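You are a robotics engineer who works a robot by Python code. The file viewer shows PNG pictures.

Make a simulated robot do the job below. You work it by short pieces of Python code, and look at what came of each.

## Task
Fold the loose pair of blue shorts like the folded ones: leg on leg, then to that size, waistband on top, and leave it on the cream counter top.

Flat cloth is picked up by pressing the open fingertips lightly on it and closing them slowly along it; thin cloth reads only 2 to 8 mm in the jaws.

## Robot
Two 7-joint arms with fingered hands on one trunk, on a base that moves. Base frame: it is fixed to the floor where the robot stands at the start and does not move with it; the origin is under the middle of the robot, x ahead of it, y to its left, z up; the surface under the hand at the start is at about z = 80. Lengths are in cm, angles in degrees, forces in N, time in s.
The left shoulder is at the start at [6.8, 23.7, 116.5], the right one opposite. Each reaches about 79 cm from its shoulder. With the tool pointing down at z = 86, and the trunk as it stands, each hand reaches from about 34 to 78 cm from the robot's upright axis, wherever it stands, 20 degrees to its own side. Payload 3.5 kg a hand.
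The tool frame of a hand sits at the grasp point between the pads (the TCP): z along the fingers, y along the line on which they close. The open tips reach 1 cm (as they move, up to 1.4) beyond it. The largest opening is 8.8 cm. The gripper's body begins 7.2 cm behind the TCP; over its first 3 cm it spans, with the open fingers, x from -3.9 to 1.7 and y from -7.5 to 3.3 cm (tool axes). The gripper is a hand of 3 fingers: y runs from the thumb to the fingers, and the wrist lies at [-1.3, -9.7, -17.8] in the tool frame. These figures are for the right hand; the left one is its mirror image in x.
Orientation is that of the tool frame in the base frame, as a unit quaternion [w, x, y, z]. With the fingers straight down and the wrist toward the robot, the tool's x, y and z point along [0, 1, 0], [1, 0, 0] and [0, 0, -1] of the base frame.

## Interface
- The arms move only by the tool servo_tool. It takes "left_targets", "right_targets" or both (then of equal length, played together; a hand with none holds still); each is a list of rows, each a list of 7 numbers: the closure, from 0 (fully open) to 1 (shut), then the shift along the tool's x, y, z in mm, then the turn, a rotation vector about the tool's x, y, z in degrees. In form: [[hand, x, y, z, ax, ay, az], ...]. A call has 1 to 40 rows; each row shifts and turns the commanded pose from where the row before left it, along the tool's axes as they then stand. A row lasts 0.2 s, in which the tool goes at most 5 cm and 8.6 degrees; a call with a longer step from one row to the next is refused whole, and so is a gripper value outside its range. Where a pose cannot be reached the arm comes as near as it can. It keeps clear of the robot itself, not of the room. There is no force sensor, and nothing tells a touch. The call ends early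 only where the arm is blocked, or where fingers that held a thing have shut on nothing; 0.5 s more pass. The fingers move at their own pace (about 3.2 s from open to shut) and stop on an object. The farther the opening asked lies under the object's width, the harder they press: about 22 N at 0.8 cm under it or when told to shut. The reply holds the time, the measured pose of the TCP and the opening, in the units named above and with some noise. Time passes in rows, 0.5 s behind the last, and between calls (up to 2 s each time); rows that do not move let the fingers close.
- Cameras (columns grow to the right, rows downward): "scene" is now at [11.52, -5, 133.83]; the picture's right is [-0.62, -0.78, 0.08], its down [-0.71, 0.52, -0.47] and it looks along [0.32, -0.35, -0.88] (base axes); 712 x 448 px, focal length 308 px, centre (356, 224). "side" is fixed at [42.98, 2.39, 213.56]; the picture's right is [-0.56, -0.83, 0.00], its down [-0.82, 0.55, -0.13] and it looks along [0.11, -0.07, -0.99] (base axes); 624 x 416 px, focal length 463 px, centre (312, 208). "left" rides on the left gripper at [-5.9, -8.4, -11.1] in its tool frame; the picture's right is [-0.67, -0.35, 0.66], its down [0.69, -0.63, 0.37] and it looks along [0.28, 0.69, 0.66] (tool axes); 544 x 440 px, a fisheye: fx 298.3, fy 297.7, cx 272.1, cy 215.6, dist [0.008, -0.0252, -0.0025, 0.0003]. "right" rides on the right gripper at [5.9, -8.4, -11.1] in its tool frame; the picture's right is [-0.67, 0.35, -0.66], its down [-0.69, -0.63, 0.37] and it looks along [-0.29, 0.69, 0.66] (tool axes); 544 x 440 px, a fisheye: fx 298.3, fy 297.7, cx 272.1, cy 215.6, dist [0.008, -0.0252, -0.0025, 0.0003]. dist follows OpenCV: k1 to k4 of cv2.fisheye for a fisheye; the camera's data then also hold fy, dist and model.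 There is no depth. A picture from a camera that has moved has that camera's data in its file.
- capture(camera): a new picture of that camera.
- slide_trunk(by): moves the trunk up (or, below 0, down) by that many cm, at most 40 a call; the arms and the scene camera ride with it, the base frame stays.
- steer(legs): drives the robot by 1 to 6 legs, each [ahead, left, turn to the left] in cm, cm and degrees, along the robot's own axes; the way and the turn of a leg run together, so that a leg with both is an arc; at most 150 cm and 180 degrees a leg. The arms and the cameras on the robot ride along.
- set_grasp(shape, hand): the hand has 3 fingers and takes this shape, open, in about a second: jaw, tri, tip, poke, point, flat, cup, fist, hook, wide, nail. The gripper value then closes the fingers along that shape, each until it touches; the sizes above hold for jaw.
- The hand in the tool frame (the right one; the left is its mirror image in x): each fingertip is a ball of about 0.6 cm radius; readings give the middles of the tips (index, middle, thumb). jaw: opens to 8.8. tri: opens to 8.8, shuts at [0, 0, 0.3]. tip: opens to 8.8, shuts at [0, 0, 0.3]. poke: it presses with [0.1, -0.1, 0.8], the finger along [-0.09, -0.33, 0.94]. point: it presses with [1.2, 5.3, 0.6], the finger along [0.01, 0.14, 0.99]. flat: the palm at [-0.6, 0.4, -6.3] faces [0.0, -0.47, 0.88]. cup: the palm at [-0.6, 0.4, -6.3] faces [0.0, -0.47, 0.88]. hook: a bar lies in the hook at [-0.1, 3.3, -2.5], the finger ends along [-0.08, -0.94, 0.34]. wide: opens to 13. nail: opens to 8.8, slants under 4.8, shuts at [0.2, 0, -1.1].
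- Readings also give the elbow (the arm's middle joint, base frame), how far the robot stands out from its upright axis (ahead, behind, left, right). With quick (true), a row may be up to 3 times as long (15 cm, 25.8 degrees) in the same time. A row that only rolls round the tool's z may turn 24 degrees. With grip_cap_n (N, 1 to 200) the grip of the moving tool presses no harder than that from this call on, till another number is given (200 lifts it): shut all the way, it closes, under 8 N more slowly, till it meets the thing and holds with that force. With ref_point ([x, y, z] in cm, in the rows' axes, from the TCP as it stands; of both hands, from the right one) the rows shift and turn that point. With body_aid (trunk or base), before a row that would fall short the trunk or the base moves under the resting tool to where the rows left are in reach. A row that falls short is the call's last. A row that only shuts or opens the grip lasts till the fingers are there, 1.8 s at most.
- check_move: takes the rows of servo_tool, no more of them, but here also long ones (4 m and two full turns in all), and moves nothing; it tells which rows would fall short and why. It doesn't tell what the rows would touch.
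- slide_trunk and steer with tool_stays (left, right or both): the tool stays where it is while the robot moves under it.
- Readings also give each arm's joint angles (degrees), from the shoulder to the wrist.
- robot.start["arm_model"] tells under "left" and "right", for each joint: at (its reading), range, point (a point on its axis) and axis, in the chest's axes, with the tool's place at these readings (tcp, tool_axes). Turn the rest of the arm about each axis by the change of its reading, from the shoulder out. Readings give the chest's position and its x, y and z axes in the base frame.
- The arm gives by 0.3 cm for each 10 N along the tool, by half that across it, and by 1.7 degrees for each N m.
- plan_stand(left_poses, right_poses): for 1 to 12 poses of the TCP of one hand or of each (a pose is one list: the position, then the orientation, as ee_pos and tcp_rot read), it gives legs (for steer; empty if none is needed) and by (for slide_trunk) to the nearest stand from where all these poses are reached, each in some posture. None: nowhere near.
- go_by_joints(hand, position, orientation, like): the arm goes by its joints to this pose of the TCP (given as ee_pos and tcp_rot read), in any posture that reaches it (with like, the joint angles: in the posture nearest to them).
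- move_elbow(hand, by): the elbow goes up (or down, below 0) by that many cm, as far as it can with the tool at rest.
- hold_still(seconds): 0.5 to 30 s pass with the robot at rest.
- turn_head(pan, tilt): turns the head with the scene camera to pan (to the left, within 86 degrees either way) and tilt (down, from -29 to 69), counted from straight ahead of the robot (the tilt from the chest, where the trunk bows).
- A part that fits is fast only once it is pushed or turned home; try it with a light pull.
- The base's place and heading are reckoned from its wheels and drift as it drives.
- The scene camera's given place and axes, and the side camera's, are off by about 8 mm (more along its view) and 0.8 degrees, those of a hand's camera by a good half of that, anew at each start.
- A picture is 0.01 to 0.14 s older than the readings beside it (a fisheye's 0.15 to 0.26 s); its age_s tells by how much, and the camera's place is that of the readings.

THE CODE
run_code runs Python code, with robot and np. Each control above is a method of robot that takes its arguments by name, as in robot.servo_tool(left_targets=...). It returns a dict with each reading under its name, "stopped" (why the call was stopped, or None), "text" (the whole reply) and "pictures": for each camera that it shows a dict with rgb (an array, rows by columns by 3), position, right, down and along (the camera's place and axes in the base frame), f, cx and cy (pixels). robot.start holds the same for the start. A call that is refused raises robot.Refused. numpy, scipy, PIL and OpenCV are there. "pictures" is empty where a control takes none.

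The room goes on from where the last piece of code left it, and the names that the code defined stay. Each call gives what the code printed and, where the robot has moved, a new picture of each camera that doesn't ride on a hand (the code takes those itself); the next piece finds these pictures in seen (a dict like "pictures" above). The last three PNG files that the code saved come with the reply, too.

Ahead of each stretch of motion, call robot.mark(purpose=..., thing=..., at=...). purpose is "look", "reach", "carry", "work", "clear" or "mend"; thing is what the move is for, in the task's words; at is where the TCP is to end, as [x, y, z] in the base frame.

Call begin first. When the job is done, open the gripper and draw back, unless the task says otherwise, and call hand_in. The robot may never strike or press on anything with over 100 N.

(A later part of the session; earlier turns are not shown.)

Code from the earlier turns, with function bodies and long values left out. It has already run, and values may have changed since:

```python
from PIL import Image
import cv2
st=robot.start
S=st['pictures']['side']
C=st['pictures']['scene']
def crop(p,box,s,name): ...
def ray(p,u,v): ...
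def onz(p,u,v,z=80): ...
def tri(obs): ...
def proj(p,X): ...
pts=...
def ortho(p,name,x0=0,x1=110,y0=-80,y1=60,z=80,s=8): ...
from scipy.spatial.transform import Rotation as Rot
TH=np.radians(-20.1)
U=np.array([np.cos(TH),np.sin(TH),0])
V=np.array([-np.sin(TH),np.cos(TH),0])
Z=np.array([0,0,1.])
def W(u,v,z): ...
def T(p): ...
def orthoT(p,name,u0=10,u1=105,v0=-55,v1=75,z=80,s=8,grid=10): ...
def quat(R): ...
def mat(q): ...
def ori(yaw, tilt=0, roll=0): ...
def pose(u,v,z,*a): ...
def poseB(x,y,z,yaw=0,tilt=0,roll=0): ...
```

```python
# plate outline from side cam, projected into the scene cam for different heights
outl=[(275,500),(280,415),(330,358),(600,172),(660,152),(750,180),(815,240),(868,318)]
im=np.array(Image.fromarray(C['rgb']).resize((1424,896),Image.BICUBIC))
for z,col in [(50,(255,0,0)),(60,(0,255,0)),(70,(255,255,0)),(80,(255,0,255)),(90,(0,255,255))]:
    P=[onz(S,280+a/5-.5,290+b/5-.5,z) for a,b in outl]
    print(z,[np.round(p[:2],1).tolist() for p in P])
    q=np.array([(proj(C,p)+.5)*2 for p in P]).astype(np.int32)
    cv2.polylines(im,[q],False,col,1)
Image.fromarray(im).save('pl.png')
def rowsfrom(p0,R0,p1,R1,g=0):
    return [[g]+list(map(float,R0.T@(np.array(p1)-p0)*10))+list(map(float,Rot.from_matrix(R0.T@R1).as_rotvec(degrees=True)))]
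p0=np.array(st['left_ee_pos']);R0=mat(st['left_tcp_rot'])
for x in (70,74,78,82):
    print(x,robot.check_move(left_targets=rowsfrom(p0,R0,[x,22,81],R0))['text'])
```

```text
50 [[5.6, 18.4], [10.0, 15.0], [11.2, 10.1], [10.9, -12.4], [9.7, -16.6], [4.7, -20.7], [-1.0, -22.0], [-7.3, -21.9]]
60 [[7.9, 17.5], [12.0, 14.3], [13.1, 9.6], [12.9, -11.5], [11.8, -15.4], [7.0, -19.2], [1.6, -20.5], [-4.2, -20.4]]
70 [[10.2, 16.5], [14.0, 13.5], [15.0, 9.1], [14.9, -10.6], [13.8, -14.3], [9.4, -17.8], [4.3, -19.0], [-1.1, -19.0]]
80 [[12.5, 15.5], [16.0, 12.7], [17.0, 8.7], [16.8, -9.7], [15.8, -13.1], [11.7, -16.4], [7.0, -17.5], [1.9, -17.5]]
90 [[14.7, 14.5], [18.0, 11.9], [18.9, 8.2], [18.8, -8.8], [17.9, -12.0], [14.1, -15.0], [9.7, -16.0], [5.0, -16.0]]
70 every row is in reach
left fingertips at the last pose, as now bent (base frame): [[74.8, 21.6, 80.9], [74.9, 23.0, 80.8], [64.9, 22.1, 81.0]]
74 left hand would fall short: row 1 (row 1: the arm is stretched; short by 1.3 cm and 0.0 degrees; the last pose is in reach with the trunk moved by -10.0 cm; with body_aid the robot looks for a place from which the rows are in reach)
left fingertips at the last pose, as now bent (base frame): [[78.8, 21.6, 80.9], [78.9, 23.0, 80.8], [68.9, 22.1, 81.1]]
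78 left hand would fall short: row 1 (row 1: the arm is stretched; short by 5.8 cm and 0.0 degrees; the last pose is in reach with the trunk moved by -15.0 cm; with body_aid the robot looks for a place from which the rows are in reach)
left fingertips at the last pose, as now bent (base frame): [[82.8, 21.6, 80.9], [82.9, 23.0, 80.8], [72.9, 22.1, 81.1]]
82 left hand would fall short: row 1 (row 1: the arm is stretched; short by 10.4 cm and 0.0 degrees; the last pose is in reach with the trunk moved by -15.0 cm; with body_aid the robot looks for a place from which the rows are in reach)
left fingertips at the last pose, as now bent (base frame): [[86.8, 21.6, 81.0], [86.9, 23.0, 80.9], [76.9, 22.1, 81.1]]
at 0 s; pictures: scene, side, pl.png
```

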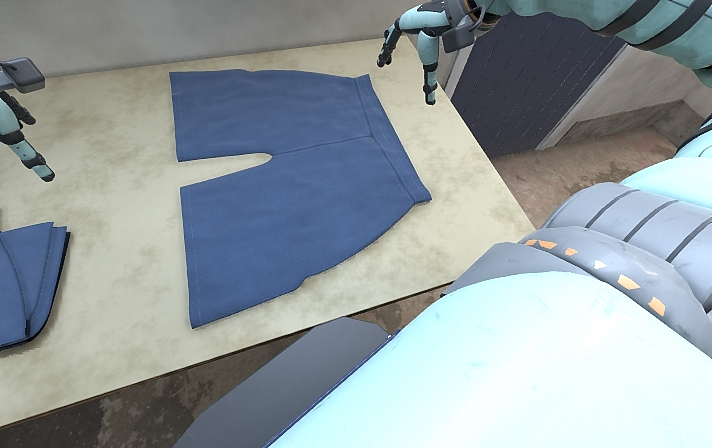

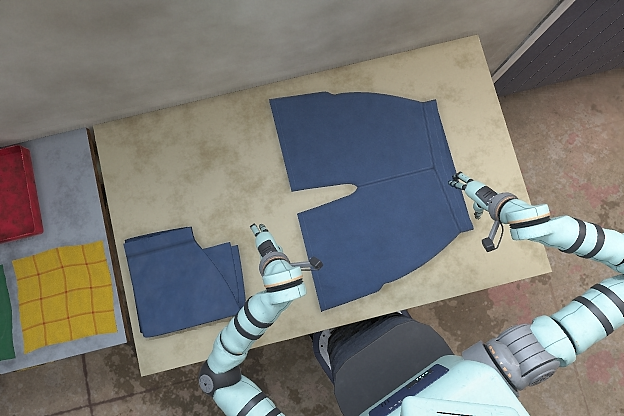

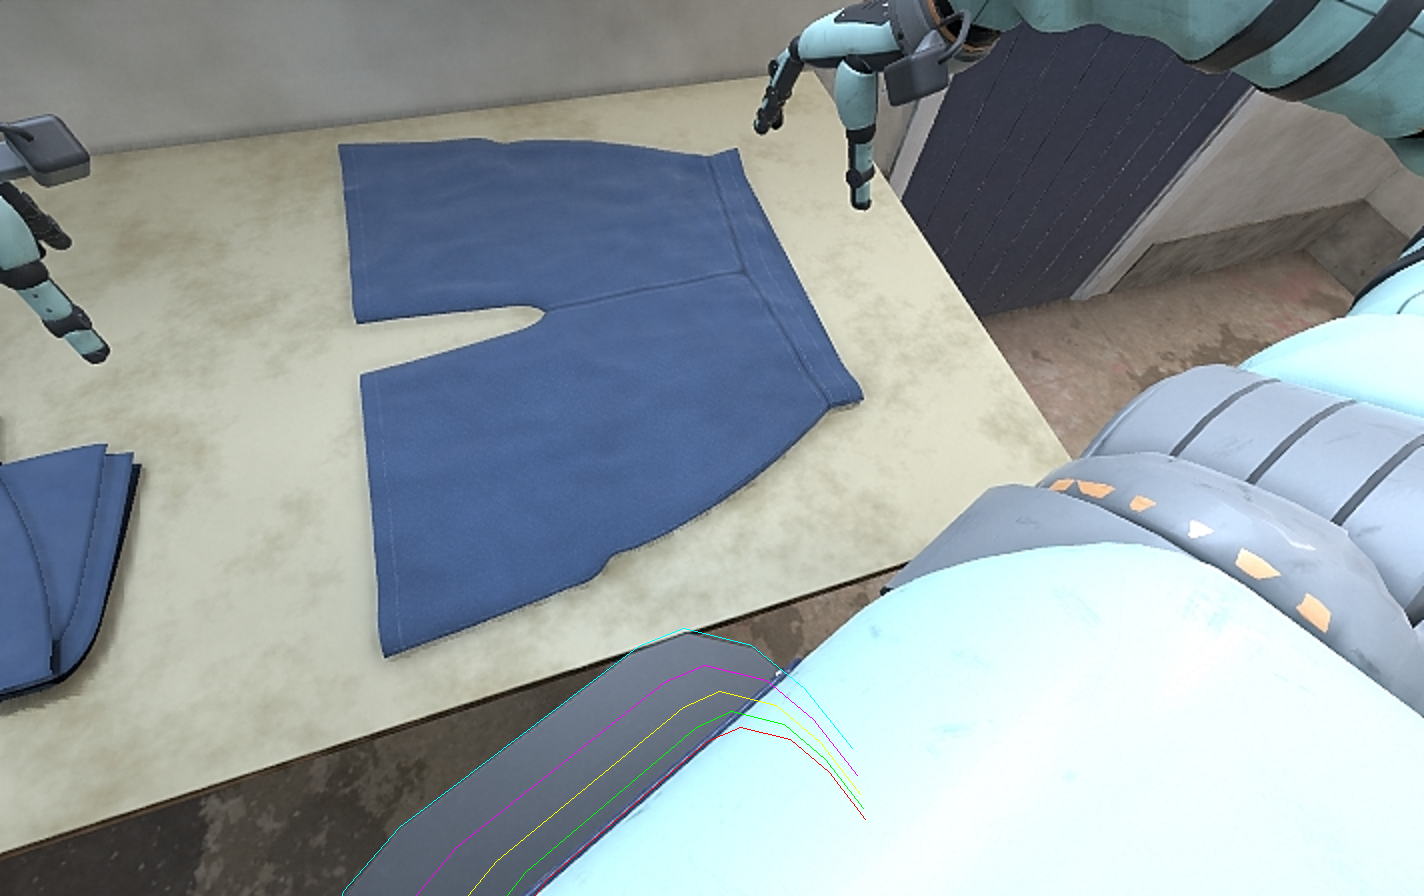

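```python
for yaw,tilt,roll in [(0,0,0),(0,15,0),(0,30,0),(-45,0,0),(-90,0,0),(-90,0,30),(-90,0,-30)]:
  print('ori',yaw,tilt,roll, ori(yaw+20.1,tilt,roll)[:,2])
  for x in (76,79,82,84,86,88,90,93):
    t=robot.check_move(left_targets=rowsfrom(p0,R0,[x,22,81],ori(yaw+20.1,tilt,roll)))['text'].split('\n')[0]
    print('  ',x,t[36:230])
```

```text
-15
ori 0 30 0 [ 0.5   0.   -0.87]
   76 
   79 ow 1: the arm is stretched; short by 1.3 cm and 1.0 degrees; the last pose is in reach with the trunk moved by -10.0 cm; with body_aid the robot looks for a place from which the rows are in reac
   82 ow 1: the arm is stretched; short by 4.7 cm and 3.0 degrees; the last pose is in reach with the trunk moved by -15.0 cm; with body_aid the robot looks for a place from which the rows are in reac
   84 ow 1: the arm is stretched; short by 6.8 cm and 4.0 degrees; the last pose is in reach with the trunk moved by -15.0 cm; with body_aid the robot looks for a place from which the rows are in reac
   86 ow 1: the arm is stretched; short by 9.0 cm and 6.0 degrees; the last pose is in reach with the trunk moved by -20.0 cm; with body_aid the robot looks for a place from which the rows are in reac
   88 ow 1: the arm is stretched; short by 11.1 cm and 8.0 degrees; the last pose is in reach with the trunk moved by -20.0 cm; with body_aid the robot looks for a place from which the rows are in rea
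   90 ow 1: the arm is stretched; short by 13.4 cm and 9.0 degrees; the last pose is in reach with the trunk moved by -20.0 cm; with body_aid the robot looks for a place from which the rows are in rea
   93 ow 1: the arm is stretched; short by 16.6 cm and 10.0 degrees; the last pose is in reach with the trunk moved by -20.0 cm; with body_aid the robot looks for a place from which the rows are in re
ori -45 0 0 [ 0.  0. -1.]
   76 ow 1: the arm is stretched; short by 6.9 cm and 9.0 degrees; the last pose is in reach with the trunk moved by -20.0 cm; with body_aid the robot looks for a place from which the rows are in reac
   79 ow 1: the arm is stretched; short by 9.7 cm and 11.0 degrees; the last pose is in reach with the trunk moved by -20.0 cm; with body_aid the robot looks for a place from which the rows are in rea
   82 ow 1: the arm is stretched; short by 12.5 cm and 14.0 degrees; no clear posture reaches the last pose from here; it does with the base 10.0 cm ahead and 0.0 to the left and the trunk moved by -1
   84 ow 1: the arm is stretched; short by 14.4 cm and 16.0 degrees; no clear posture reaches the last pose from here; it does with the base 10.0 cm ahead and 0.0 to the left and the trunk moved by -1
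   86 ow 1: the arm is stretched; short by 16.3 cm and 17.0 degrees; no clear posture reaches the last pose from here; it does with the base 20.0 cm ahead and 0.0 to the left and the trunk moved by -1
   88 ow 1: the arm is stretched; short by 18.2 cm and 18.0 degrees; no clear posture reaches the last pose from here; it does with the base 20.0 cm ahead and 0.0 to the left and the trunk moved by -1
   90 ow 1: the arm is stretched; short by 20.1 cm and 20.0 degrees; no clear posture reaches the last pose from here; it does with the base 20.0 cm ahead and 0.0 to the left and the trunk moved by -1
   93 ow 1: the arm is stretched; short by 22.9 cm and 21.0 degrees; no clear posture reaches the last pose from here; it does with the base 20.0 cm ahead and 0.0 to the left and the trunk moved by -1
ori -90 0 0 [ 0.  0. -1.]
   76 ow 1: the arm is stretched; short by 11.3 cm and 29.0 degrees; no clear posture reaches the last pose from here; it does with the base 10.0 cm ahead and 0.0 to the left and the trunk moved by -1
   79 ow 1: the arm is stretched; short by 13.6 cm and 33.0 degrees; no clear posture reaches the last pose from here; it does with the base 20.0 cm ahead and 0.0 to the left and the trunk moved by -1
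   82 ow 1: the arm is stretched; short by 16.0 cm and 37.0 degrees; no clear posture reaches the last pose from here; it does with the base 20.0 cm ahead and 0.0 to the left and the trunk moved by -1
   84 ow 1: the arm is stretched; short by 17.7 cm and 39.0 degrees; no clear posture reaches the last pose from here; it does with the base 20.0 cm ahead and 0.0 to the left and the trunk moved by -1
   86 ow 1: the arm is stretched; short by 19.3 cm and 41.0 degrees; no clear posture reaches the last pose from here; it does with the base 20.0 cm ahead and 0.0 to the left and the trunk moved by -1
   88 ow 1: the arm is stretched; short by 20.9 cm and 43.0 degrees; no clear posture reaches the last pose from here; it does with the base 30.0 cm ahead and 0.0 to the left and the trunk moved by -1
   90 ow 1: the arm is stretched; short by 22.7 cm and 45.0 degrees; no clear posture reaches the last pose from here; it does with the base 30.0 cm ahead and 0.0 to the left and the trunk moved by -1
   93 ow 1: the arm is stretched; short by 25.2 cm and 47.0 degrees; no clear posture reaches the last pose from here; it does with the base 30.0 cm ahead and 0.0 to the left and the trunk moved by -1
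ori -90 0 30 [ 0.5   0.   -0.87]
   76 ow 1: the arm is stretched; short by 5.4 cm and 15.0 degrees; the last pose is in reach with the trunk moved by -20.0 cm; with body_aid the robot looks for a place from which the rows are in rea
   79 ow 1: the arm is stretched; short by 8.0 cm and 20.0 degrees; the last pose is in reach with the trunk moved by -15.0 cm; with body_aid the robot looks for a place from which the rows are in rea
   82 ow 1: the arm is stretched; short by 10.7 cm and 25.0 degrees; the last pose is in reach with the trunk moved by -20.0 cm; with body_aid the robot looks for a place from which the rows are in re
   84 ow 1: the arm is stretched; short by 12.5 cm and 29.0 degrees; no clear posture reaches the last pose from here; it does with the base 10.0 cm ahead and 0.0 to the left and the trunk moved by -1
   86 ow 1: the arm is stretched; short by 14.3 cm and 32.0 degrees; no clear posture reaches the last pose from here; it does with the base 20.0 cm ahead and 0.0 to the left and the trunk moved by -1
   88 ow 1: the arm is stretched; short by 16.2 cm and 34.0 degrees; no clear posture reaches the last pose from here; it does with the base 20.0 cm ahead and 0.0 to the left and the trunk moved by -1
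   90 ow 1: the arm is stretched; short by 18.0 cm and 37.0 degrees; no clear posture reaches the last pose from here; it does with the base 20.0 cm ahead and 0.0 to the left and the trunk moved by -1
   93 ow 1: the arm is stretched; short by 20.9 cm and 40.0 degrees; no clear posture reaches the last pose from here; it does with the base 20.0 cm ahead and 0.0 to the left and the trunk moved by -1
ori -90 0 -30 [-0.5   0.   -0.87]
   76 ow 1: the arm is stretched; short by 15.8 cm and 42.0 degrees; no clear posture reaches the last pose from here; it does with the base 20.0 cm ahead and 0.0 to the left and the trunk moved by -1
   79 ow 1: the arm is stretched; short by 17.9 cm and 45.0 degrees; no clear posture reaches the last pose from here; it does with the base 30.0 cm ahead and 0.0 to the left and the trunk moved by -1
   82 ow 1: the arm is stretched; short by 20.0 cm and 48.0 degrees; no clear posture reaches the last pose from here; it does with the base 30.0 cm ahead and 0.0 to the left and the trunk moved by -1
   84 ow 1: the arm is stretched; short by 21.6 cm and 50.0 degrees; no clear posture reaches the last pose from here; it does with the base 30.0 cm ahead and 0.0 to the left and the trunk moved by -1
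   86 ow 1: the arm is stretched; short by 23.0 cm and 51.0 degrees; no clear posture reaches the last pose from here; it does with the base 30.0 cm ahead and 0.0 to the left and the trunk moved by -1
   88 ow 1: the arm is stretched; short by 24.6 cm and 52.0 degrees; no clear posture reaches the last pose from here; it does with the base 30.0 cm ahead and 0.0 to the left and the trunk moved by -1
   90 ow 1: the arm is stretched; short by 26.1 cm and 53.0 degrees; no clear posture reaches the last pose from here; it does with the base 45.0 cm ahead and 0.0 to the left; with body_aid the robot 
   93 ow 1: the arm is stretched; short by 28.5 cm and 55.0 degrees; no clear posture reaches the last pose from here; it does with the base 45.0 cm ahead and 0.0 to the left and the trunk moved by -1
at 0 s; pictures: scene, side
```

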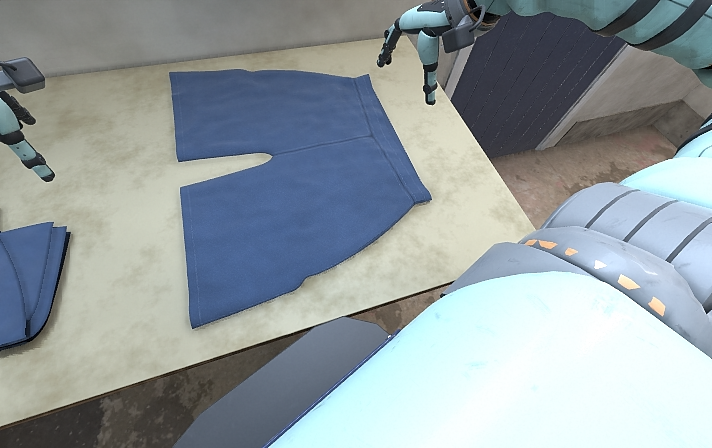

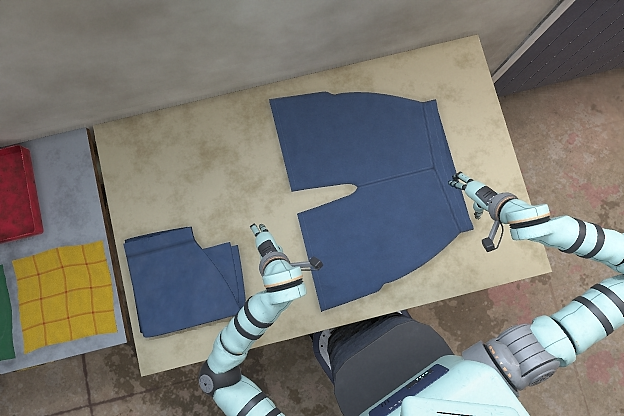

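```python
import re
def short(t):
    t=t.split('\n')[0]
    if 'every row' in t: return 'ok'
    m=re.search(r'in reach with the trunk moved by (-?[\d.]+)',t)
    if m: return 'T'+m.group(1)
    if 'no clear posture' in t: return 'no'
    return t[30:200]
for y in (22,12):
 for yaw,tilt,roll in [(0,0,0),(0,5,0),(0,10,0),(0,15,0),(0,30,0),(-20,0,0),(-45,0,15)]:
  print(y,(yaw,tilt,roll),[(x,short(robot.check_move(left_targets=rowsfrom(p0,R0,[x,y,81],ori(yaw+20.1,tilt,roll)))['text'])) for x in (80,82,84,86,88,90,93)])
```

```text
22 (0, 0, 0) [(80, 'T-20.0'), (82, 'T-15.0'), (84, 'T-20.0'), (86, 'no'), (88, 'no'), (90, 'no'), (93, 'no')]
22 (0, 5, 0) [(80, 'T-15.0'), (82, 'T-20.0'), (84, 'T-15.0'), (86, 'T-20.0'), (88, 'no'), (90, 'no'), (93, 'no')]
22 (0, 10, 0) [(80, 'T-15.0'), (82, 'T-20.0'), (84, 'T-20.0'), (86, 'T-20.0'), (88, 'T-20.0'), (90, 'no'), (93, 'no')]
22 (0, 15, 0) [(80, 'T-15.0'), (82, 'T-15.0'), (84, 'T-20.0'), (86, 'T-15.0'), (88, 'T-20.0'), (90, 'no'), (93, 'no')]
22 (0, 30, 0) [(80, 'T-10.0'), (82, 'T-15.0'), (84, 'T-15.0'), (86, 'T-20.0'), (88, 'T-20.0'), (90, 'T-20.0'), (93, 'T-20.0')]
22 (-20, 0, 0) [(80, 'T-15.0'), (82, 'T-20.0'), (84, 'T-20.0'), (86, 'no'), (88, 'no'), (90, 'no'), (93, 'no')]
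22 (-45, 0, 15) [(80, 'T-20.0'), (82, 'T-15.0'), (84, 'T-20.0'), (86, 'no'), (88, 'no'), (90, 'no'), (93, 'no')]
12 (0, 0, 0) [(80, 'T-20.0'), (82, 'T-15.0'), (84, 'T-20.0'), (86, 'no'), (88, 'no'), (90, 'no'), (93, 'no')]
12 (0, 5, 0) [(80, 'T-20.0'), (82, 'T-15.0'), (84, 'T-20.0'), (86, 'T-20.0'), (88, 'no'), (90, 'no'), (93, 'no')]
12 (0, 10, 0) [(80, 'T-15.0'), (82, 'T-20.0'), (84, 'T-15.0'), (86, 'T-20.0'), (88, 'no'), (90, 'no'), (93, 'no')]
12 (0, 15, 0) [(80, 'T-15.0'), (82, 'T-20.0'), (84, 'T-20.0'), (86, 'T-15.0'), (88, 'T-20.0'), (90, 'no'), (93, 'no')]
12 (0, 30, 0) [(80, 'T-10.0'), (82, 'T-15.0'), (84, 'T-15.0'), (86, 'T-20.0'), (88, 'T-20.0'), (90, 'T-20.0'), (93, 'no')]
12 (-20, 0, 0) [(80, 'T-15.0'), (82, 'T-20.0'), (84, 'T-20.0'), (86, 'no'), (88, 'no'), (90, 'no'), (93, 'no')]
12 (-45, 0, 15) [(80, 'T-20.0'), (82, 'T-15.0'), (84, 'T-20.0'), (86, 'no'), (88, 'no'), (90, 'no'), (93, 'no')]
at 0 s; pictures: scene, side
```

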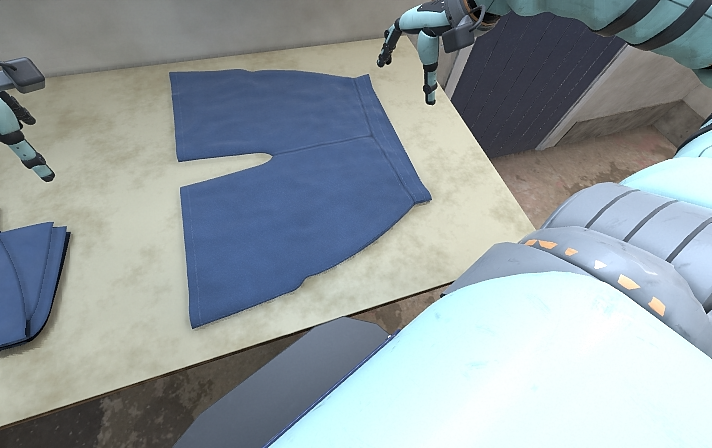

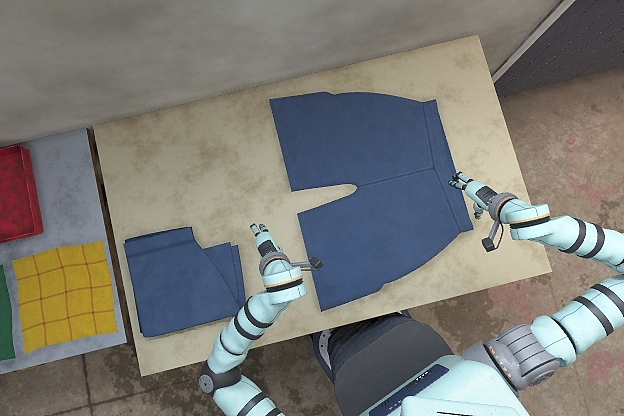

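```python
from scipy.spatial.transform import Slerp
last=None; cmd={}
def show(r,sync=False):
    global last
    last=r
    print('t',r['time'],'stopped',r['stopped'],'base',r['robot x, y, heading'],'uv',T(list(r['robot x, y, heading'][:2])+[0])[:2],'trunk',r['trunk travel left (down, up)'])
    for h in ('left','right'):
        p=np.array(r[h+'_ee_pos']);R=mat(r[h+'_tcp_rot'])
        if sync: cmd[h]=[p,R,cmd[h][2] if h in cmd else 0.]
        e=Rot.from_matrix(cmd[h][1].T@R).as_rotvec(degrees=True)
        print(' ',h,'uvz',T(p),'err',T(p-cmd[h][0]),e,'w',r[h+'_width'],'tips',r[h+'_fingertips'])
        print('     q',r[h+'_joint angles'],'elbow',T(r[h+'_elbow']))
    print('  chest',T(r['chest position']),'pitch',round(np.degrees(np.arcsin(-r['chest axes'][0][2])),1),'out',r['stands out'])
show(st,True)
robot.mark(purpose='reach',thing='loose pair of blue shorts',at=[float(a) for a in W(88,14.5,81)])
r=robot.steer(legs=[[-1.2,-6.9,-20.2]]); show(r,True)
r=robot.turn_head(pan=0,tilt=42); show(r,True)
```

```text
t 0.0 stopped None base [0.02, 0.09, 0.1] uv [-0.01  0.09] trunk [-23.6, 21.9]
  left uvz [ 47.08  24.77 103.03] err [0. 0. 0.] [0. 0. 0.] w 8.76 tips [[-0.52, 4.88, 0.17], [0.88, 5.0, 0.28], [-0.07, -4.95, 0.11]]
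     q [69.5, 32.5, -37.5, 107.8, 89.1, -136.0, 111.9] elbow [ 21.18  41.93 107.  ]
  right uvz [ 46.69 -22.22 104.9 ] err [0. 0. 0.] [0. 0. 0.] w 8.76 tips [[0.48, 4.93, 0.16], [-0.9, 5.04, 0.32], [0.03, -5.03, 0.1]]
     q [-26.2, 90.0, 47.6, 136.2, 102.6, -83.5, 66.8] elbow [ 21.32 -49.8  118.  ]
  chest [  1.1    0.26 115.92] pitch 7.4 out [59.0, 24.0, 39.0, 61.0]
t 1.6 stopped None base [-2.39, -6.67, -20.2] uv [ 0.05 -7.09] trunk [-23.6, 21.9]
  left uvz [ 52.86   0.21 102.95] err [0. 0. 0.] [0. 0. 0.] w 8.76 tips [[-0.52, 4.88, 0.17], [0.88, 5.0, 0.28], [-0.07, -4.95, 0.11]]
     q [69.5, 32.6, -37.5, 107.8, 89.2, -136.0, 111.8] elbow [ 34.33  24.91 107.  ]
  right uvz [ 36.33 -43.8  104.98] err [0. 0. 0.] [0. 0. 0.] w 8.76 tips [[0.48, 4.93, 0.16], [-0.9, 5.04, 0.32], [0.03, -5.03, 0.1]]
     q [-26.1, 90.1, 47.6, 136.3, 102.7, -83.6, 67.0] elbow [  3.05 -61.29 118.  ]
  chest [  1.26  -7.09 115.92] pitch 7.5 out [59.0, 26.0, 39.0, 61.0]
t 3.1 stopped None base [-2.39, -6.67, -20.2] uv [ 0.05 -7.09] trunk [-23.6, 21.9]
  left uvz [ 52.75  -0.05 103.04] err [0. 0. 0.] [0. 0. 0.] w 8.76 tips [[-0.52, 4.88, 0.17], [0.88, 5.0, 0.28], [-0.07, -4.95, 0.11]]
     q [69.6, 32.6, -37.6, 107.8, 89.3, -136.1, 111.9] elbow [ 34.33  24.91 107.  ]
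  right uvz [ 36.22 -44.07 104.92] err [0. 0. 0.] [0. 0. 0.] w 8.76 tips [[0.48, 4.93, 0.16], [-0.9, 5.04, 0.32], [0.03, -5.03, 0.1]]
     q [-26.2, 90.0, 47.6, 136.2, 102.8, -83.6, 66.8] elbow [  2.95 -61.32 118.  ]
  chest [  1.16  -7.32 115.92] pitch 7.4 out [59.0, 26.0, 39.0, 61.0]
at 3 s; pictures: scene, side
```

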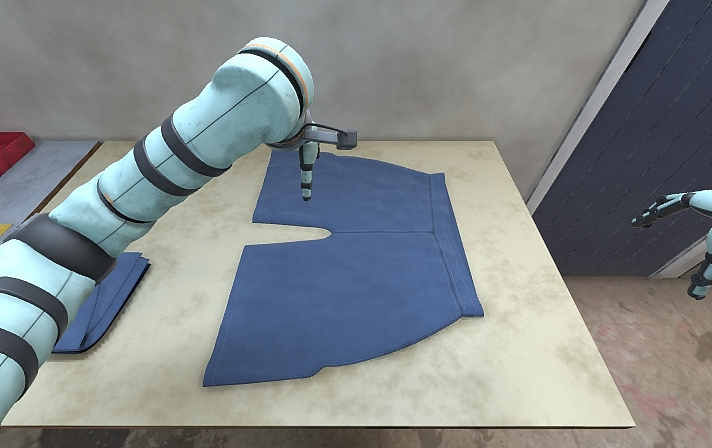

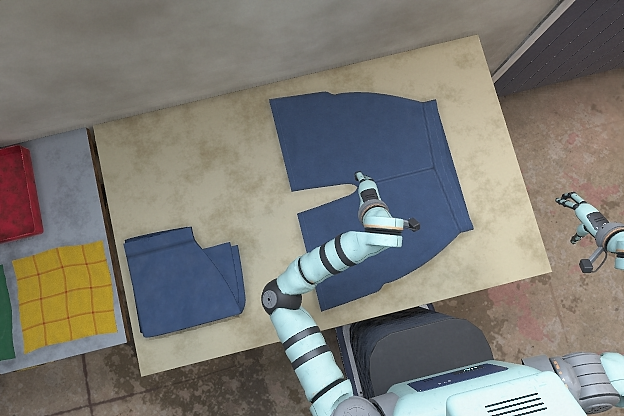

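```python
S1=seen['side'];C1=seen['scene']
orthoT(S1,'ref.png',u0=25,u1=68,v0=28,v1=74,z=82,s=20,grid=5)
orthoT(C1,'o.png',u0=15,s=9)
crop(C1,(20,220,180,380),6,'c.png')
def plan(h,wps):
    """wps: list of (uvz, R, closure, nrows) -> list of absolute (p,R,g)"""
    p,R,g=cmd[h]; out=[]
    for uvz,R1,g1,n in wps:
        p1=W(*uvz); sl=Slerp([0,1],Rot.from_matrix([R,R1]))
        for i in range(1,n+1):
            t=i/n; out.append((p+(p1-p)*t,sl(t).as_matrix(),g+(g1-g)*t))
        p,R,g=p1,R1,g1
    return out
def torows(h,path):
    p,R,_=cmd[h]; rows=[]
    for p1,R1,g in path:
        rows+=rowsfrom(p,R,p1,R1,float(np.clip(g,0,1))); p,R=p1,R1
    return rows
def chk(L=None,Rr=None):
    kw={}
    if L: kw['left_targets']=torows('left',L)
    if Rr: kw['right_targets']=torows('right',Rr)
    for k,v in kw.items():
        a=np.array(v); print(k,len(v),'max step mm',np.linalg.norm(a[:,1:4],axis=1).max().round(1),'deg',np.linalg.norm(a[:,4:],axis=1).max().round(1))
    print(robot.check_move(**kw)['text'])
def go(L=None,Rr=None,**kw):
    if L: kw['left_targets']=torows('left',L)
    if Rr: kw['right_targets']=torows('right',Rr)
    r=robot.servo_tool(**kw)
    if L: cmd['left']=list(L[-1])
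    if Rr: cmd['right']=list(Rr[-1])
    show(r)
    if r['stopped'] or 'short' in r['text']: print(r['text'])
    return r
def mark(purpose,uvz,thing='loose pair of blue shorts'): robot.mark(purpose=purpose,thing=thing,at=[float(a) for a in W(*uvz)])
L=plan('left',[((68,14.5,107),ori(0),0.3,9)]); Rr=plan('right',[((66,-27,107),ori(0),0.3,9)])
chk(L,Rr)
```

```text
left_targets 9 max step mm 23.8 deg 0.0
right_targets 9 max step mm 38.2 deg 0.0
right hand would fall short: row 7, 8, 9 (row 7: joint 1, 2 at its end (1 is at the shoulder); short by 1.8 cm and 0.0 degrees; another posture of the arm reaches the last pose; with body_aid the robot looks for a place from which the rows are in reach)
left fingertips at the last pose, as now bent (base frame): [[73.2, -11.7, 106.9], [73.8, -10.4, 106.8], [64.1, -7.8, 107.0]]
right fingertips at the last pose, as now bent (base frame): [[57.4, -49.1, 107.0], [57.0, -50.4, 106.9], [48.0, -46.1, 107.1]]
at 3 s; pictures: scene, side, ref.png, o.png, c.png
```

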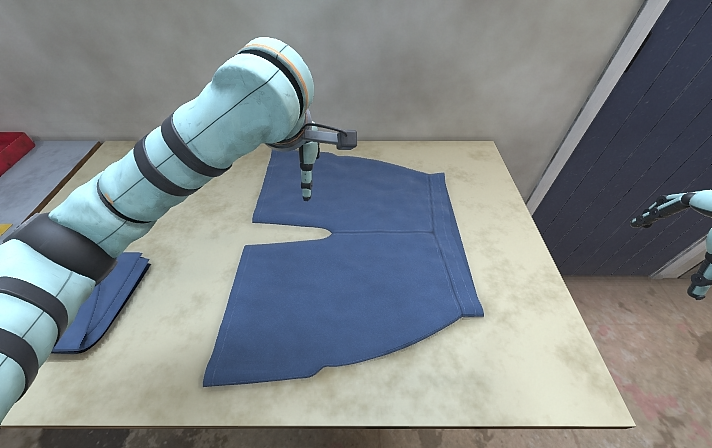

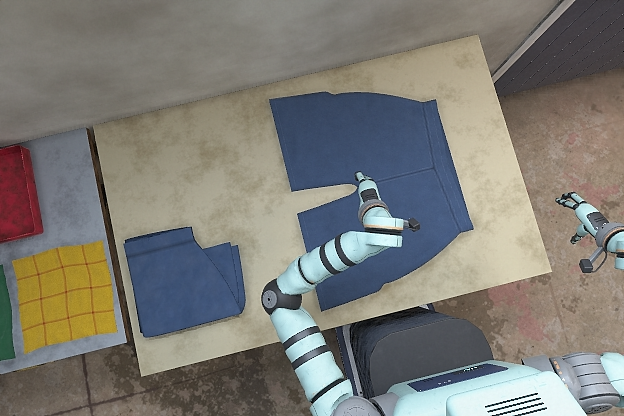

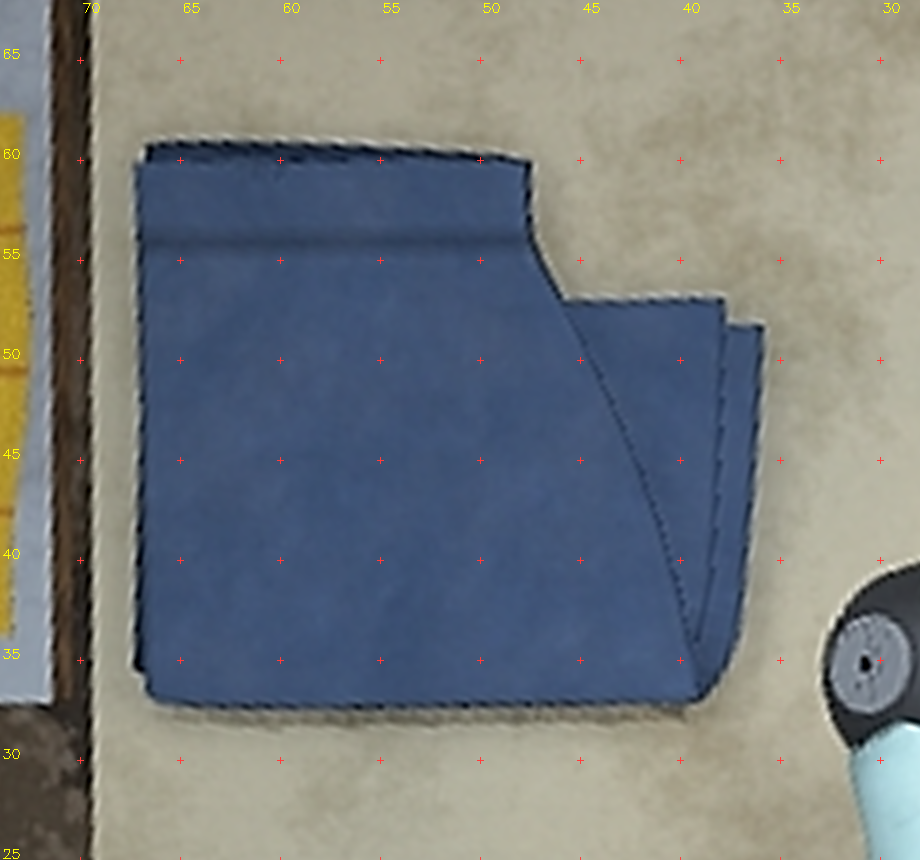

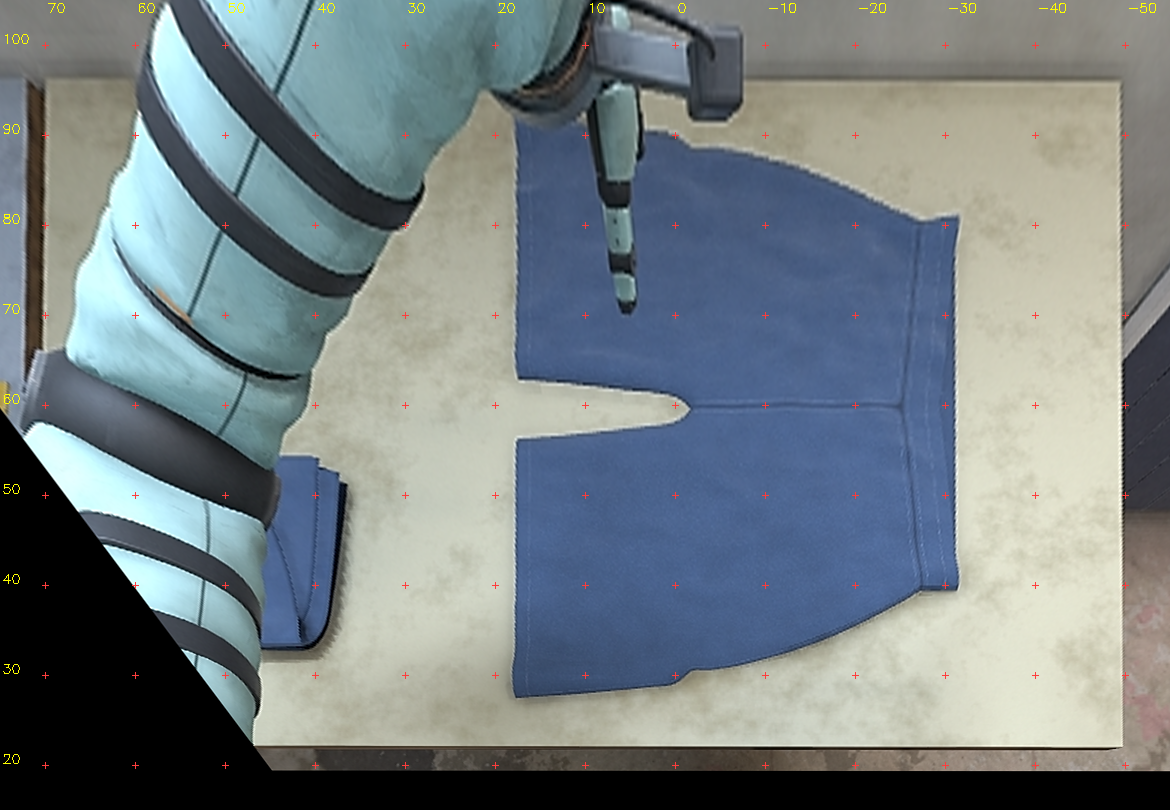

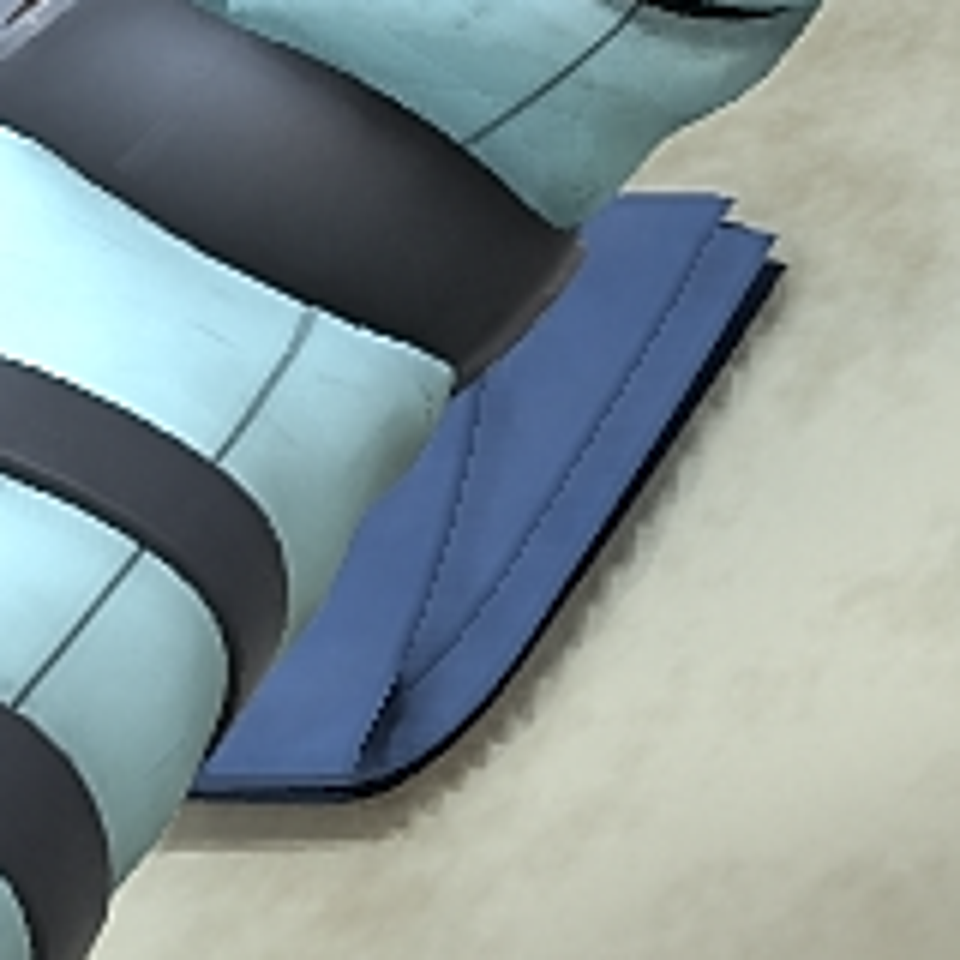

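```python
from scipy.optimize import least_squares
AM=st['arm_model']
def fk(h,q,chest=None,full=False):
    m=AM[h]; Rr=np.eye(3); t=np.zeros(3); pts=[]
    for i in range(7):
        a=np.array(m['axis'][i]);p=np.array(m['point'][i])
        pts.append(Rr@p+t)
        Ri=Rot.from_rotvec(a/np.linalg.norm(a)*np.radians(q[i]-m['at'][i])).as_matrix()
        t=t+Rr@(p-Ri@p); Rr=Rr@Ri
    P=Rr@np.array(m['tcp'])+t; R=Rr@np.array(m['tool_axes']).T
    if chest is None: chest=getchest(last)
    cp,cR=chest
    if full: return cR@P+cp,cR@R,[cR@x+cp for x in pts]
    return cR@P+cp,cR@R
def getchest(r): return np.array(r['chest position']),np.array(r['chest axes']).T
for h in ('left','right'):
    P,R,pp=fk(h,last[h+'_joint angles'],full=True); print(h,T(P),[T(x) for x in pp])
def ik(h,p,R,q0,chest=None,w=0.002):
    rg=np.array(AM[h]['range']); q0=np.clip(q0,rg[:,0]+2.1,rg[:,1]-2.1)
    def f(q):
        P,Rq=fk(h,q,chest)
        return np.r_[P-p,Rot.from_matrix(R.T@Rq).as_rotvec()*20,w*(q-q0)]
    s=least_squares(f,q0,bounds=(rg[:,0]+2,rg[:,1]-2))
    return s.x,np.linalg.norm(s.fun[:6])
rng=np.random.default_rng(0)
def allik(h,p,R,chest=None,n=25):
    rg=np.array(AM[h]['range']); out=[]
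    for i in range(n):
        q,e=ik(h,p,R,rng.uniform(rg[:,0],rg[:,1]),chest,w=0.0005)
        if e<0.2 and all(np.abs(q-o).max()>15 for o in out): out.append(q)
    for q in sorted(out,key=lambda q:q[0]): print(h,q.round(0),'elbow',T(fk(h,q,chest,True)[2][3]))
allik('right',W(66,-27,107),ori(0))
allik('left',W(68,14.5,107),ori(0))
crop(C1,(400,160,520,340),6,'c.png')
crop(C1,(190,220,350,400),6,'c2.png')
```

```text
left [ 52.48   0.07 103.28] [array([  4.85,  10.13, 115.53]), array([  6.85,  16.49, 116.53]), array([ 14.67,  19.67, 113.31]), array([ 34.32,  24.91, 107.04]), array([ 38.94,  17.56, 111.12]), array([ 42.8 ,   1.31, 121.06]), array([ 46.1 ,   1.31, 116.68])]
right [ 35.97 -43.94 105.13] [array([  4.85, -24.48, 115.53]), array([  4.  , -31.16, 115.83]), array([  2.87, -40.11, 116.25]), array([  2.99, -61.32, 117.97]), array([ 11.64, -57.67, 119.99]), array([ 26.29, -45.24, 122.92]), array([ 29.6 , -45.23, 118.53])]
right [  71.   21.   -2.   75.   60. -123.   58.] elbow [ 35.13 -35.   106.56]
right [  73.    5.   21.   75.   36. -125.   41.] elbow [ 34.9  -27.42 105.63]
right [ 80.  -6.  41.  75. 113. 119. 124.] elbow [ 34.34 -21.82 107.43]
right [  81.   -8.   44.   75.    9. -117.   21.] elbow [ 34.2  -20.88 107.98]
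right [  82.   48.  -46.   75. -153.   97. -170.] elbow [ 34.11 -44.14 115.82]
right [ 86.  51. -55.  76.  89. -91.  69.] elbow [ 33.8  -44.77 117.93]
right [  97.   55.  -75.   76. -129.   78. -156.] elbow [ 33.1  -45.07 122.66]
right [ 117.   54. -110.   76. -102.   56. -146.] elbow [ 31.93 -42.53 130.05]
right [ 133.   44. -143.   75.  -65.   35. -150.] elbow [ 30.94 -36.42 135.54]
right [134.  -3. 145.  75. -82. -53. -29.] elbow [ 30.81 -16.19 130.25]
left [ 73.  24.  -4.  67. 162. 116. 155.] elbow [ 35.52  21.66 108.32]
left [  75.   11.   17.   67.   39. -119.   40.] elbow [ 35.63  15.83 107.15]
left [  78.   41.  -33.   68.   78. -101.   60.] elbow [ 34.84  27.61 113.21]
left [ 85.  48. -50.  68.  87. -91.  62.] elbow [ 34.29  29.45 116.95]
left [  88.   50.  -57.   68. -141.   87. -168.] elbow [ 34.07  29.84 118.53]
left [105.  55. -90.  69. 103. -67.  60.] elbow [ 33.07  29.48 125.42]
left [110. -12.  99.  69.  90.  84. 119.] elbow [ 33.72   1.94 119.38]
left [ 116.   53. -112.   68.  -95.   54. -153.] elbow [ 32.51  27.47 129.5 ]
left [118.  -9. 115.  68.  83.  74. 120.] elbow [ 33.25   1.86 122.89]
left [ 121.   51. -122.   68.  120.  -49.   52.] elbow [ 32.29  26.19 131.08]
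at 3 s; pictures: c.png, c2.png
```

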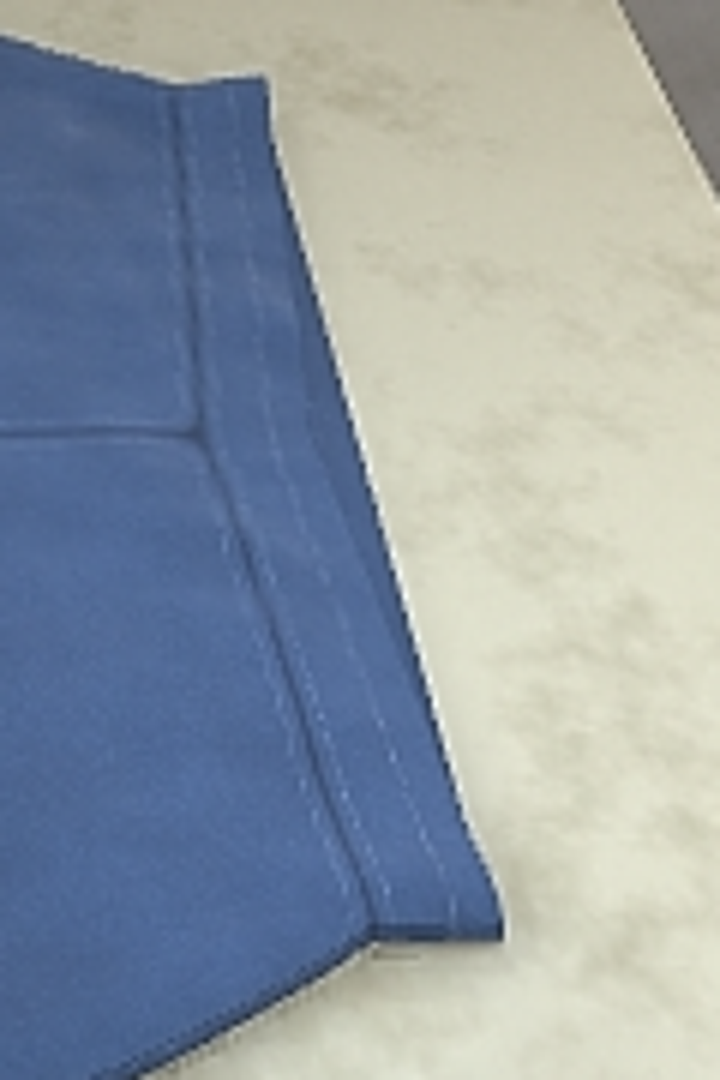

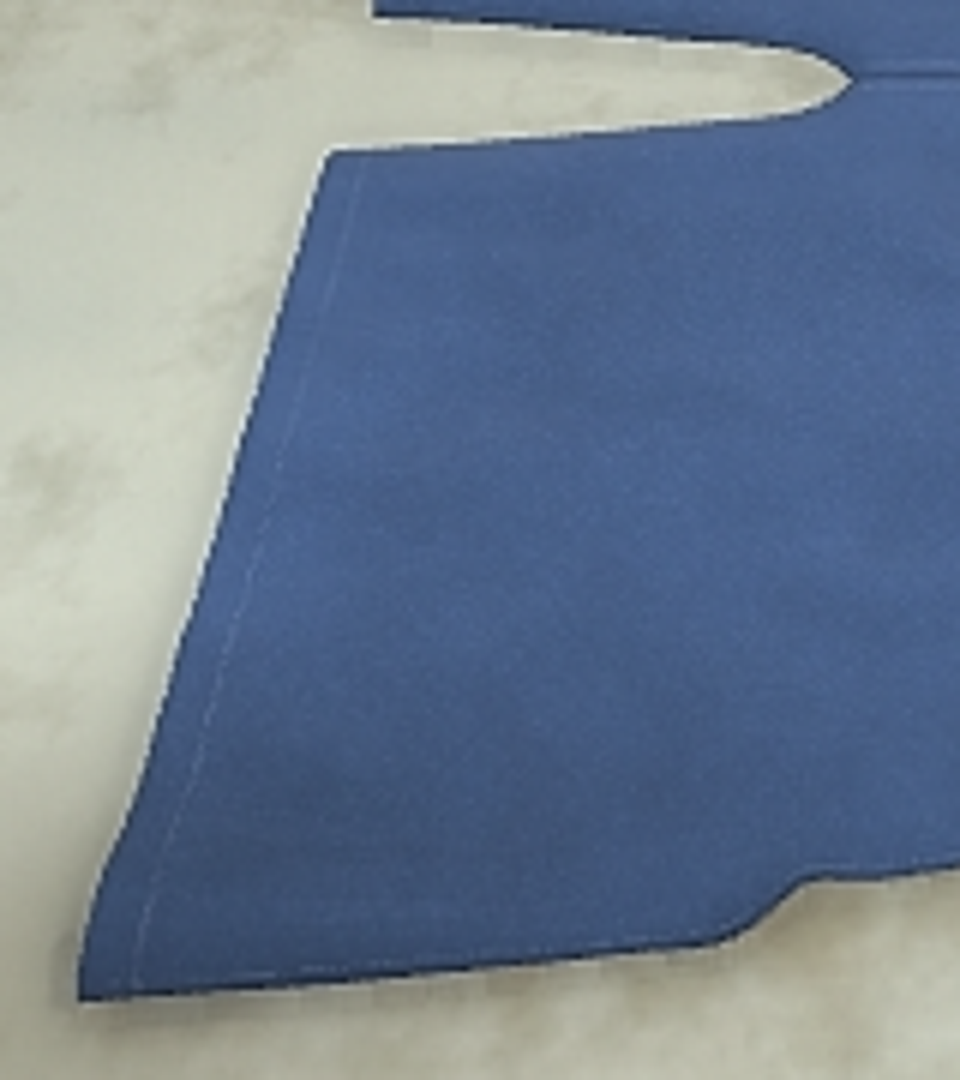

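```python
mark('reach',(77,-27.5,81))
r=robot.go_by_joints(hand='right',position=[float(a) for a in W(66,-27,108)],orientation=[float(a) for a in quat(ori(0))],like=[78,38,-30,75,80,-105,65]); show(r,True)
mark('reach',(88,14.5,81))
L=plan('left',[((68,14.5,108),ori(0),0.2,6)])
r=go(L)
r=robot.slide_trunk(by=-9); show(r,True)
```

```text
t 6.8 stopped None base [-2.39, -6.67, -20.2] uv [ 0.05 -7.09] trunk [-23.6, 21.9]
  left uvz [ 52.78   0.04 102.99] err [0. 0. 0.] [0. 0. 0.] w 8.76 tips [[-0.52, 4.88, 0.17], [0.88, 5.0, 0.28], [-0.07, -4.95, 0.11]]
     q [69.5, 32.6, -37.5, 108.1, 89.6, -136.6, 112.4] elbow [ 34.33  24.91 107.  ]
  right uvz [ 66.01 -27.05 108.01] err [0. 0. 0.] [0. 0. 0.] w 8.76 tips [[0.48, 4.93, 0.16], [-0.9, 5.04, 0.32], [0.03, -5.03, 0.1]]
     q [77.1, 41.2, -30.5, 76.0, 81.1, -109.1, 68.4] elbow [ 34.67 -42.37 112.7 ]
  chest [  1.36  -7.22 115.88] pitch 7.6 out [72.0, 26.0, 39.0, 43.0]
t 9.1 stopped None base [-2.39, -6.67, -20.2] uv [ 0.05 -7.09] trunk [-23.6, 21.9]
  left uvz [ 67.87  14.53 108.23] err [-0.13  0.03  0.23] [0.09 0.07 0.01] w 7.39 tips [[-0.56, 4.17, 0.45], [0.88, 4.03, 0.34], [-0.03, -4.07, 0.3]]
     q [77.0, 37.3, -23.4, 69.1, 75.5, -109.5, 60.8] elbow [ 35.17  26.39 112.1 ]
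  right uvz [ 66.01 -27.01 108.02] err [0.01 0.04 0.01] [0. 0. 0.] w 8.76 tips [[0.48, 4.93, 0.16], [-0.9, 5.04, 0.32], [0.03, -5.03, 0.1]]
     q [77.1, 41.3, -30.5, 76.1, 81.1, -109.1, 68.5] elbow [ 34.67 -42.37 112.7 ]
  chest [  1.38  -7.18 115.88] pitch 7.6 out [74.0, 26.0, 41.0, 43.0]
t 10.8 stopped None base [-2.38, -6.67, -20.2] uv [ 0.06 -7.08] trunk [-14.6, 30.9]
  left uvz [67.76 14.53 99.45] err [0. 0. 0.] [0. 0. 0.] w 6.94 tips [[-0.51, 4.02, 0.32], [0.88, 4.03, 0.34], [-0.03, -4.07, 0.3]]
     q [81.1, 45.3, -24.8, 81.9, 84.4, -116.5, 71.3] elbow [ 37.71  29.35 101.9 ]
  right uvz [ 65.85 -27.    99.25] err [0. 0. 0.] [0. 0. 0.] w 8.76 tips [[0.48, 4.93, 0.16], [-0.9, 5.04, 0.32], [0.03, -5.03, 0.1]]
     q [84.5, 52.2, -36.6, 88.1, 90.3, -110.8, 78.3] elbow [ 36.83 -45.94 104.5 ]
  chest [  5.    -7.18 106.21] pitch 14.6 out [74.0, 26.0, 44.0, 46.0]
at 11 s; pictures: scene, side
```

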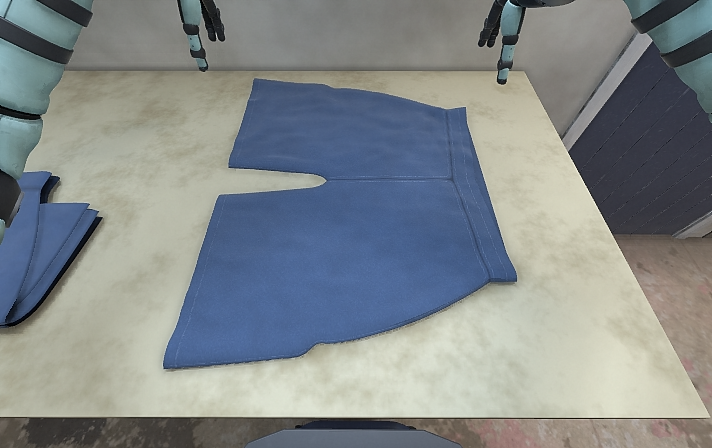

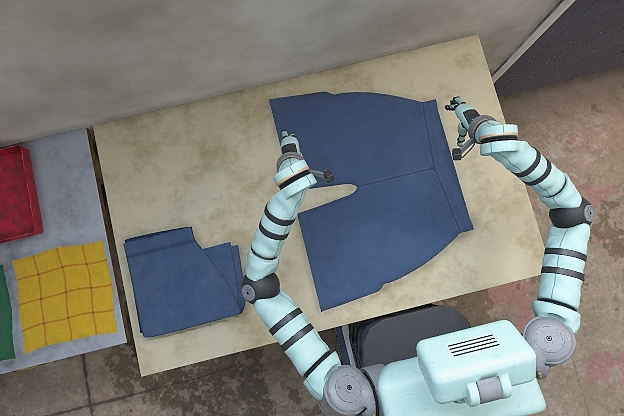

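```python
S2=seen['side'];C2=seen['scene']
HL=robot.capture(camera='left')['pictures']['left'];HR=robot.capture(camera='right')['pictures']['right']
a=orthoT(S2,None,u0=5,u1=35,v0=-35,v1=20,z=80,s=16,grid=5); b=orthoT(C2,None,u0=5,u1=35,v0=-35,v1=20,z=80,s=16,grid=5)
Image.fromarray(np.vstack([a,b])).save('gap.png')
ims=[orthoT(p,None,u0=50,u1=100,v0=-40,v1=25,z=80,s=10,grid=5) for p in (S2,C2,HL,HR)]
Image.fromarray(np.vstack([np.hstack(ims[:2]),np.hstack(ims[2:])])).save('o.png')
Image.fromarray(np.hstack([HL['rgb'],HR['rgb']])).save('h.png')
print(T(C2['position']))
```

```text
[ 21.11  -7.18 123.87]
at 11 s; pictures: gap.png, o.png, h.png
```

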